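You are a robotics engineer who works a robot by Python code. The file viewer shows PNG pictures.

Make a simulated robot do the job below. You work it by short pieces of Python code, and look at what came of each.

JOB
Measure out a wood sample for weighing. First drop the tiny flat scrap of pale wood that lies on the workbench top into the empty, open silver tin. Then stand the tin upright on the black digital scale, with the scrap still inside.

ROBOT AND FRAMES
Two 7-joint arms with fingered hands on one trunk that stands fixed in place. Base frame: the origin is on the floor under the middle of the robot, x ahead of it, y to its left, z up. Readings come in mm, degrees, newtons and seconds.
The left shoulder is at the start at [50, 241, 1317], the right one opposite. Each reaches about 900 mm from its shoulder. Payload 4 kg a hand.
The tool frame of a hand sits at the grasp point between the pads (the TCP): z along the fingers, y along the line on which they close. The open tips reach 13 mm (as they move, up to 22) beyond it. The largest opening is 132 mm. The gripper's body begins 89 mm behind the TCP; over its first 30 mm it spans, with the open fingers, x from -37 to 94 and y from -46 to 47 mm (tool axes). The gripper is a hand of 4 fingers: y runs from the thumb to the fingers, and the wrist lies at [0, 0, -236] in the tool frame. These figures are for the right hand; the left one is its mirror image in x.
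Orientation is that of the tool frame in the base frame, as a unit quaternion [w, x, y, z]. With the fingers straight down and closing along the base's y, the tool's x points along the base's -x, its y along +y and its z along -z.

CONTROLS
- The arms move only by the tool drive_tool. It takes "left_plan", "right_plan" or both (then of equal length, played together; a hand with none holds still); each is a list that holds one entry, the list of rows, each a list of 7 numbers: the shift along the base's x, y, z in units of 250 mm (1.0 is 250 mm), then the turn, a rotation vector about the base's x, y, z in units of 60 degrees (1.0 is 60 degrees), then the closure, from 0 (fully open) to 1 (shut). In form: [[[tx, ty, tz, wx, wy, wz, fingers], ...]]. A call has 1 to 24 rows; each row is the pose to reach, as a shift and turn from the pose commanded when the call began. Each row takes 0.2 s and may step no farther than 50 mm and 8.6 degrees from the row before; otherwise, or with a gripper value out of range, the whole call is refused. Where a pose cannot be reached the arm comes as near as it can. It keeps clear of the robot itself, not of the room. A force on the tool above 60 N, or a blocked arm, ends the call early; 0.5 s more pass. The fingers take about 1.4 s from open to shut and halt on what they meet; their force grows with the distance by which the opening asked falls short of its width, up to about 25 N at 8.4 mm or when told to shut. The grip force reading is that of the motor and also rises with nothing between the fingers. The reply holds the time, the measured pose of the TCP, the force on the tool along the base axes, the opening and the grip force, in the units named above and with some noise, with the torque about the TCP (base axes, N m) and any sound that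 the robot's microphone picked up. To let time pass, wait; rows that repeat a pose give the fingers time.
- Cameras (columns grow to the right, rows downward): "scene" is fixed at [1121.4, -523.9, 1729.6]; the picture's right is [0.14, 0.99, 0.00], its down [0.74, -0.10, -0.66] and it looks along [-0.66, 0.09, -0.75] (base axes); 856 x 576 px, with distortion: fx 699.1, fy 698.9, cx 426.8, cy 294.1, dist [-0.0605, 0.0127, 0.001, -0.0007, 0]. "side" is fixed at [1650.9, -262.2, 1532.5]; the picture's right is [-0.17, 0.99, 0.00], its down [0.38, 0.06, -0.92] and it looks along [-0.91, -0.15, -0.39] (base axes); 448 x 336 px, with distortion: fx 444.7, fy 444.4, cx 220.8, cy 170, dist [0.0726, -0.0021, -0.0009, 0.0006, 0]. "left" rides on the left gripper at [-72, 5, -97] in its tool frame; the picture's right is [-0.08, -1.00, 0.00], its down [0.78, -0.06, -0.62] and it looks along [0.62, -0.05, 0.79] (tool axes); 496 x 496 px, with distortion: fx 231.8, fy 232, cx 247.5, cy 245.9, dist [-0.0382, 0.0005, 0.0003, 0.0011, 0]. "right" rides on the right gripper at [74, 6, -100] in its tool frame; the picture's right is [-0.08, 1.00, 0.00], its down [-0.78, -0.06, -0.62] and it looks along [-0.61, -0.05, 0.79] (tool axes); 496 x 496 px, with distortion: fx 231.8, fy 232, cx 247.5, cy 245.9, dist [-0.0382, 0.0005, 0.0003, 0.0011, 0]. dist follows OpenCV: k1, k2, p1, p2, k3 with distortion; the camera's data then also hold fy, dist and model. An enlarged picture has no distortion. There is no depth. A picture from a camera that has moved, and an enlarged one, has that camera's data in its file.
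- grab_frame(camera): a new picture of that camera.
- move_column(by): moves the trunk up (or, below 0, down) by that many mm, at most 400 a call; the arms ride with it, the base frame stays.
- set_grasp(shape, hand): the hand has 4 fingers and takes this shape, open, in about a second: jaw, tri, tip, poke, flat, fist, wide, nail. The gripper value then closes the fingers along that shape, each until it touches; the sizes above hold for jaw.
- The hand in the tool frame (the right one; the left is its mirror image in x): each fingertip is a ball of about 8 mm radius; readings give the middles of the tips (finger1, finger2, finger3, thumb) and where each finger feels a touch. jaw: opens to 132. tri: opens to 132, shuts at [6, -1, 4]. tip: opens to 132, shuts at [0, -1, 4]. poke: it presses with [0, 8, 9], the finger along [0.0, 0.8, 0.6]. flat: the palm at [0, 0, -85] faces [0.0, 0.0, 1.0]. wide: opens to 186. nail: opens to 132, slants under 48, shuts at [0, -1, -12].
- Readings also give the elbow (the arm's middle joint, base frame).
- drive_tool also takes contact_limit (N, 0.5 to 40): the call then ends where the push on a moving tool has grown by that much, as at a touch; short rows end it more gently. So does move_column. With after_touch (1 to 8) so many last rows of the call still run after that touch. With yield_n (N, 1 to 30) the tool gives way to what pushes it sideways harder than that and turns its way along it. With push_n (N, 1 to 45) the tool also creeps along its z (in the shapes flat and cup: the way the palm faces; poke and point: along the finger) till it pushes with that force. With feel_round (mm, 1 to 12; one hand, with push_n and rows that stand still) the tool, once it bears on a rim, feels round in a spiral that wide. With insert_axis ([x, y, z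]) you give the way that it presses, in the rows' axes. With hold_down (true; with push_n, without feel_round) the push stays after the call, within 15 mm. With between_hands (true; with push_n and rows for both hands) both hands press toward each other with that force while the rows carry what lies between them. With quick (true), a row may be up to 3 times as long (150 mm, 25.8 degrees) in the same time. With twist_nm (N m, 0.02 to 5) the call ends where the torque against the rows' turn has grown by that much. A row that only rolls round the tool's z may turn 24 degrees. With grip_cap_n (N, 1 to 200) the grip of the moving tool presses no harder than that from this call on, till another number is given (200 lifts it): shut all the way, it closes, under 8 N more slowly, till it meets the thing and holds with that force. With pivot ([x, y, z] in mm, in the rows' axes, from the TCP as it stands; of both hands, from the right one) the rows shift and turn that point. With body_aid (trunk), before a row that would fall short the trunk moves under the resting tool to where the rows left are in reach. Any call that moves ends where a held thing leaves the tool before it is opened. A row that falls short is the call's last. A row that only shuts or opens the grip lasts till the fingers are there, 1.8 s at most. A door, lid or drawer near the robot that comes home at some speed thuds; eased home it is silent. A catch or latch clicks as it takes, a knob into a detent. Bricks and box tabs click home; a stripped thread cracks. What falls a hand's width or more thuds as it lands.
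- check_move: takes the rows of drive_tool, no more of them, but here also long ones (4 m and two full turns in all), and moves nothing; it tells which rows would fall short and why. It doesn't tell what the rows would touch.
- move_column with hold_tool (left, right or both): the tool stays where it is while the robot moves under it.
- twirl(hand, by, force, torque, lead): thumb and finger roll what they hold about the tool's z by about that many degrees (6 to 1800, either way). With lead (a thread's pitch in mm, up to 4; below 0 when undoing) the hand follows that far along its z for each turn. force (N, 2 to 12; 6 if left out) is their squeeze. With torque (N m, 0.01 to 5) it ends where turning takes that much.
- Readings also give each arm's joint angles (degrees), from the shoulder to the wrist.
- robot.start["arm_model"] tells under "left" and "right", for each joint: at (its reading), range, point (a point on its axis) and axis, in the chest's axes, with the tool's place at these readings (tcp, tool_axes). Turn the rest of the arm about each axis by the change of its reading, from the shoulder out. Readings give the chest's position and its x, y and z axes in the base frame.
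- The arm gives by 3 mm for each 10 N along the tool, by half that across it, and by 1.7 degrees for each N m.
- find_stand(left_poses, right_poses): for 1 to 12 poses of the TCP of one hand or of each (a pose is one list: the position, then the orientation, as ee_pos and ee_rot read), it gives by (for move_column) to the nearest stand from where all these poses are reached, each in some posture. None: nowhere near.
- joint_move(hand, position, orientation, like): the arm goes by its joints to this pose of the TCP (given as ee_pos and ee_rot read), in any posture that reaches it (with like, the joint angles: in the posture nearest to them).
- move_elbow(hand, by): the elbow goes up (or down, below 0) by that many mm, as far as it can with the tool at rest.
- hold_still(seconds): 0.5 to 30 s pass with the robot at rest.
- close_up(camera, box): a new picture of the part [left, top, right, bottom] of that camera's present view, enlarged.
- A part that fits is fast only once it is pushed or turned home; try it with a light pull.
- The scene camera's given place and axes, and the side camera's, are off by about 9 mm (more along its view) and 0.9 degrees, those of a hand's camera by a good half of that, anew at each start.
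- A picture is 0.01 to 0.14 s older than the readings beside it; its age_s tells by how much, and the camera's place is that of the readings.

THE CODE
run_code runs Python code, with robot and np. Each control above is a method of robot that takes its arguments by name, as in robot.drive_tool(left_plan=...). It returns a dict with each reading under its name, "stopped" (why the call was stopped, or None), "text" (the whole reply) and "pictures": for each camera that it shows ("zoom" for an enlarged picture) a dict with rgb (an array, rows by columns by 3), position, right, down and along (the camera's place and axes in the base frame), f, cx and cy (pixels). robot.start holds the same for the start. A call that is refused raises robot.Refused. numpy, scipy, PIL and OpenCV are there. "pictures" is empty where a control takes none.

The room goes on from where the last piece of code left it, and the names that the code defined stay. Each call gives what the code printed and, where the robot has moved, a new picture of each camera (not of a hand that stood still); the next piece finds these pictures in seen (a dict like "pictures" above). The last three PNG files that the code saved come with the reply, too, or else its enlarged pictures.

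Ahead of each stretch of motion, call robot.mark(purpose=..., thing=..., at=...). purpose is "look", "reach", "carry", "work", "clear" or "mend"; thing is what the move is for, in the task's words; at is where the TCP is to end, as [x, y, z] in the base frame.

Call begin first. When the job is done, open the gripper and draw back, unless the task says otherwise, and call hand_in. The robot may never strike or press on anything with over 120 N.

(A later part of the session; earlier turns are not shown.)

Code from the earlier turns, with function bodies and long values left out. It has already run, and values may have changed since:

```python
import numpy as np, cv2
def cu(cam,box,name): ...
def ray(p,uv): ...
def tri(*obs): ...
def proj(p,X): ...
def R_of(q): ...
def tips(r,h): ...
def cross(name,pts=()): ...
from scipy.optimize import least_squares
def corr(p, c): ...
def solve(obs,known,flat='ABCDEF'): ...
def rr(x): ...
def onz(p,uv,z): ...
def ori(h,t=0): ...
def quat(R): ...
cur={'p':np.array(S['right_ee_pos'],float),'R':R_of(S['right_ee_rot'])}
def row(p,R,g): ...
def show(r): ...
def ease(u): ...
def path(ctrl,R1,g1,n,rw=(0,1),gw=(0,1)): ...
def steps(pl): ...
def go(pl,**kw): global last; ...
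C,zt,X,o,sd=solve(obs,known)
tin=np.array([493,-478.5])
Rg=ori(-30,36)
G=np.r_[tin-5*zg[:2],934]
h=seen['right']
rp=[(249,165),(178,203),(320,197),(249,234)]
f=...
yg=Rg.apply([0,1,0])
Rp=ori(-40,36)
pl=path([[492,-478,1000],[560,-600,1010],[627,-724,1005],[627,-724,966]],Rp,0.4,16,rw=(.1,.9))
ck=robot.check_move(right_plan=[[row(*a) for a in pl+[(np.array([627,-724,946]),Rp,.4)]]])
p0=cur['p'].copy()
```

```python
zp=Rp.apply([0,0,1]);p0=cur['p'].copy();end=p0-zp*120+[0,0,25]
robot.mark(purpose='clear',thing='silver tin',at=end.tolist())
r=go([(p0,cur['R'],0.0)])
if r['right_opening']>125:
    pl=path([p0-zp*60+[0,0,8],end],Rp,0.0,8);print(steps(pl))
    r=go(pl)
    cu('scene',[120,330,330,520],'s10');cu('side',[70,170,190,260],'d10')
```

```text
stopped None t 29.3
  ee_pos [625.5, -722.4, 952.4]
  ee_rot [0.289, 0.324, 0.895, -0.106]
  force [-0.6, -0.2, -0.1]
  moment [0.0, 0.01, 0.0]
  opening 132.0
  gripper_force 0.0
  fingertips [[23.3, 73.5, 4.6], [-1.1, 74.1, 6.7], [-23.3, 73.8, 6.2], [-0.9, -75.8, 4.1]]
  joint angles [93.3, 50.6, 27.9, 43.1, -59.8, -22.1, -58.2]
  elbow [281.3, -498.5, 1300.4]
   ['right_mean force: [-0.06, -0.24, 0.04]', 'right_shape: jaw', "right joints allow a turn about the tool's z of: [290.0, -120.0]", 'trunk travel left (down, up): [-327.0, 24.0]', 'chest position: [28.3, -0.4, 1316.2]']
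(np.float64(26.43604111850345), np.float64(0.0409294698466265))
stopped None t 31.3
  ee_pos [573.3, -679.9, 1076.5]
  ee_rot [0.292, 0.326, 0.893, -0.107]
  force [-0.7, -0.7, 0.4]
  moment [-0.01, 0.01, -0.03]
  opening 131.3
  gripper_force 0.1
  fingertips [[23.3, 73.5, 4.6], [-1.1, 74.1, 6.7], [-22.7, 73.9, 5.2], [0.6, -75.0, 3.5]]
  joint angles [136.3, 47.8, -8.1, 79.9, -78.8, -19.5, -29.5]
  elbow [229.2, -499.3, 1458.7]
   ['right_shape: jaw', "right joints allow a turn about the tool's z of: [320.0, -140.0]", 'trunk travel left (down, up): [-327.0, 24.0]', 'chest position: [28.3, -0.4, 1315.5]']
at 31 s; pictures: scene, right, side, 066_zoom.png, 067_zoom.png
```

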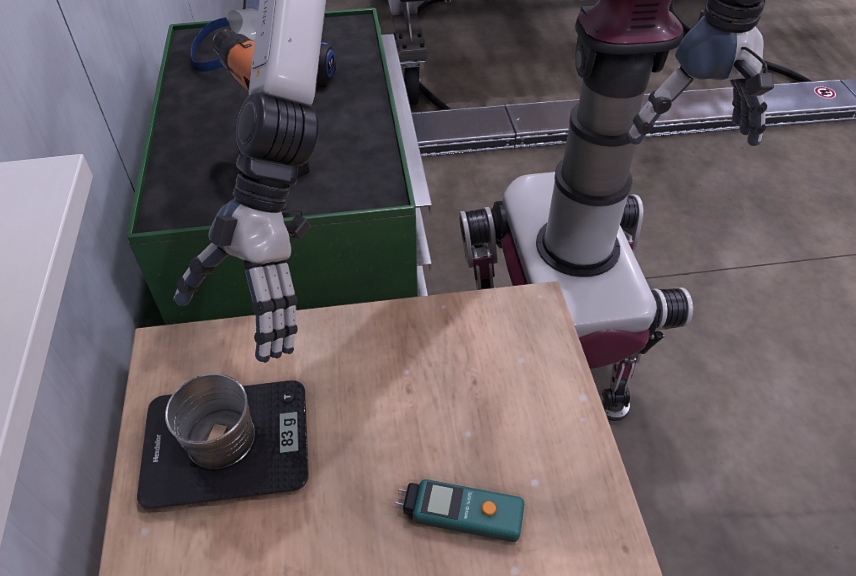

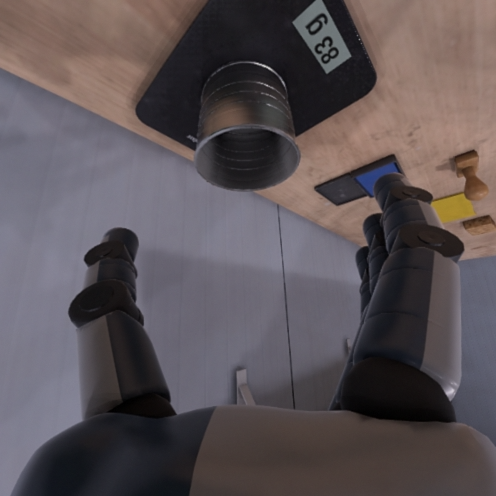

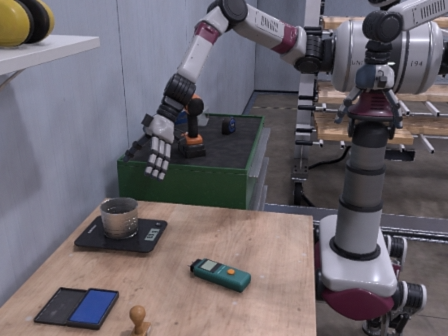

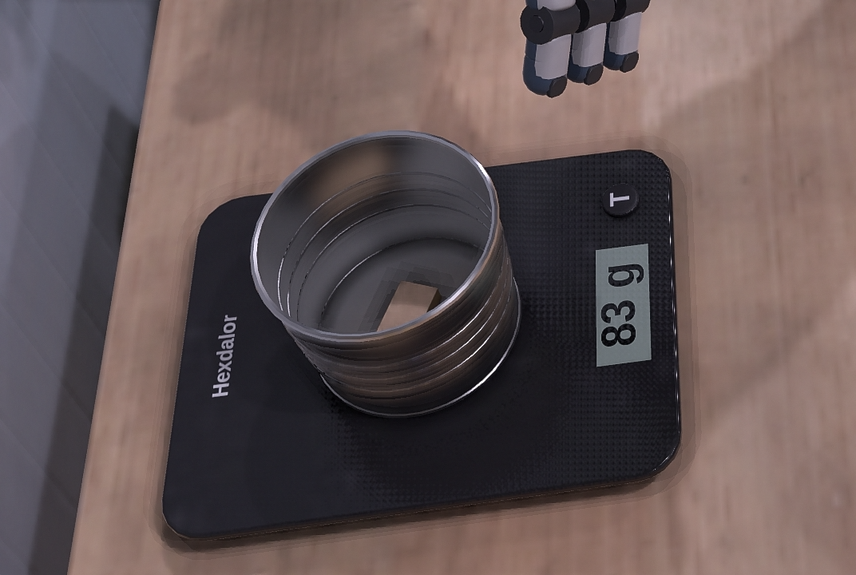

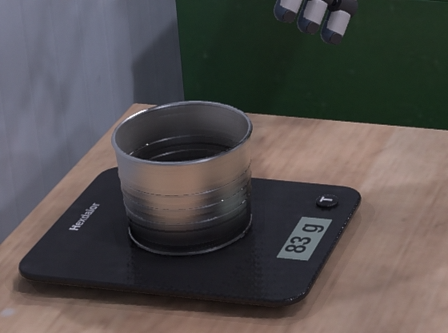

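Request:
hand_in()

```text
Handed in.
```

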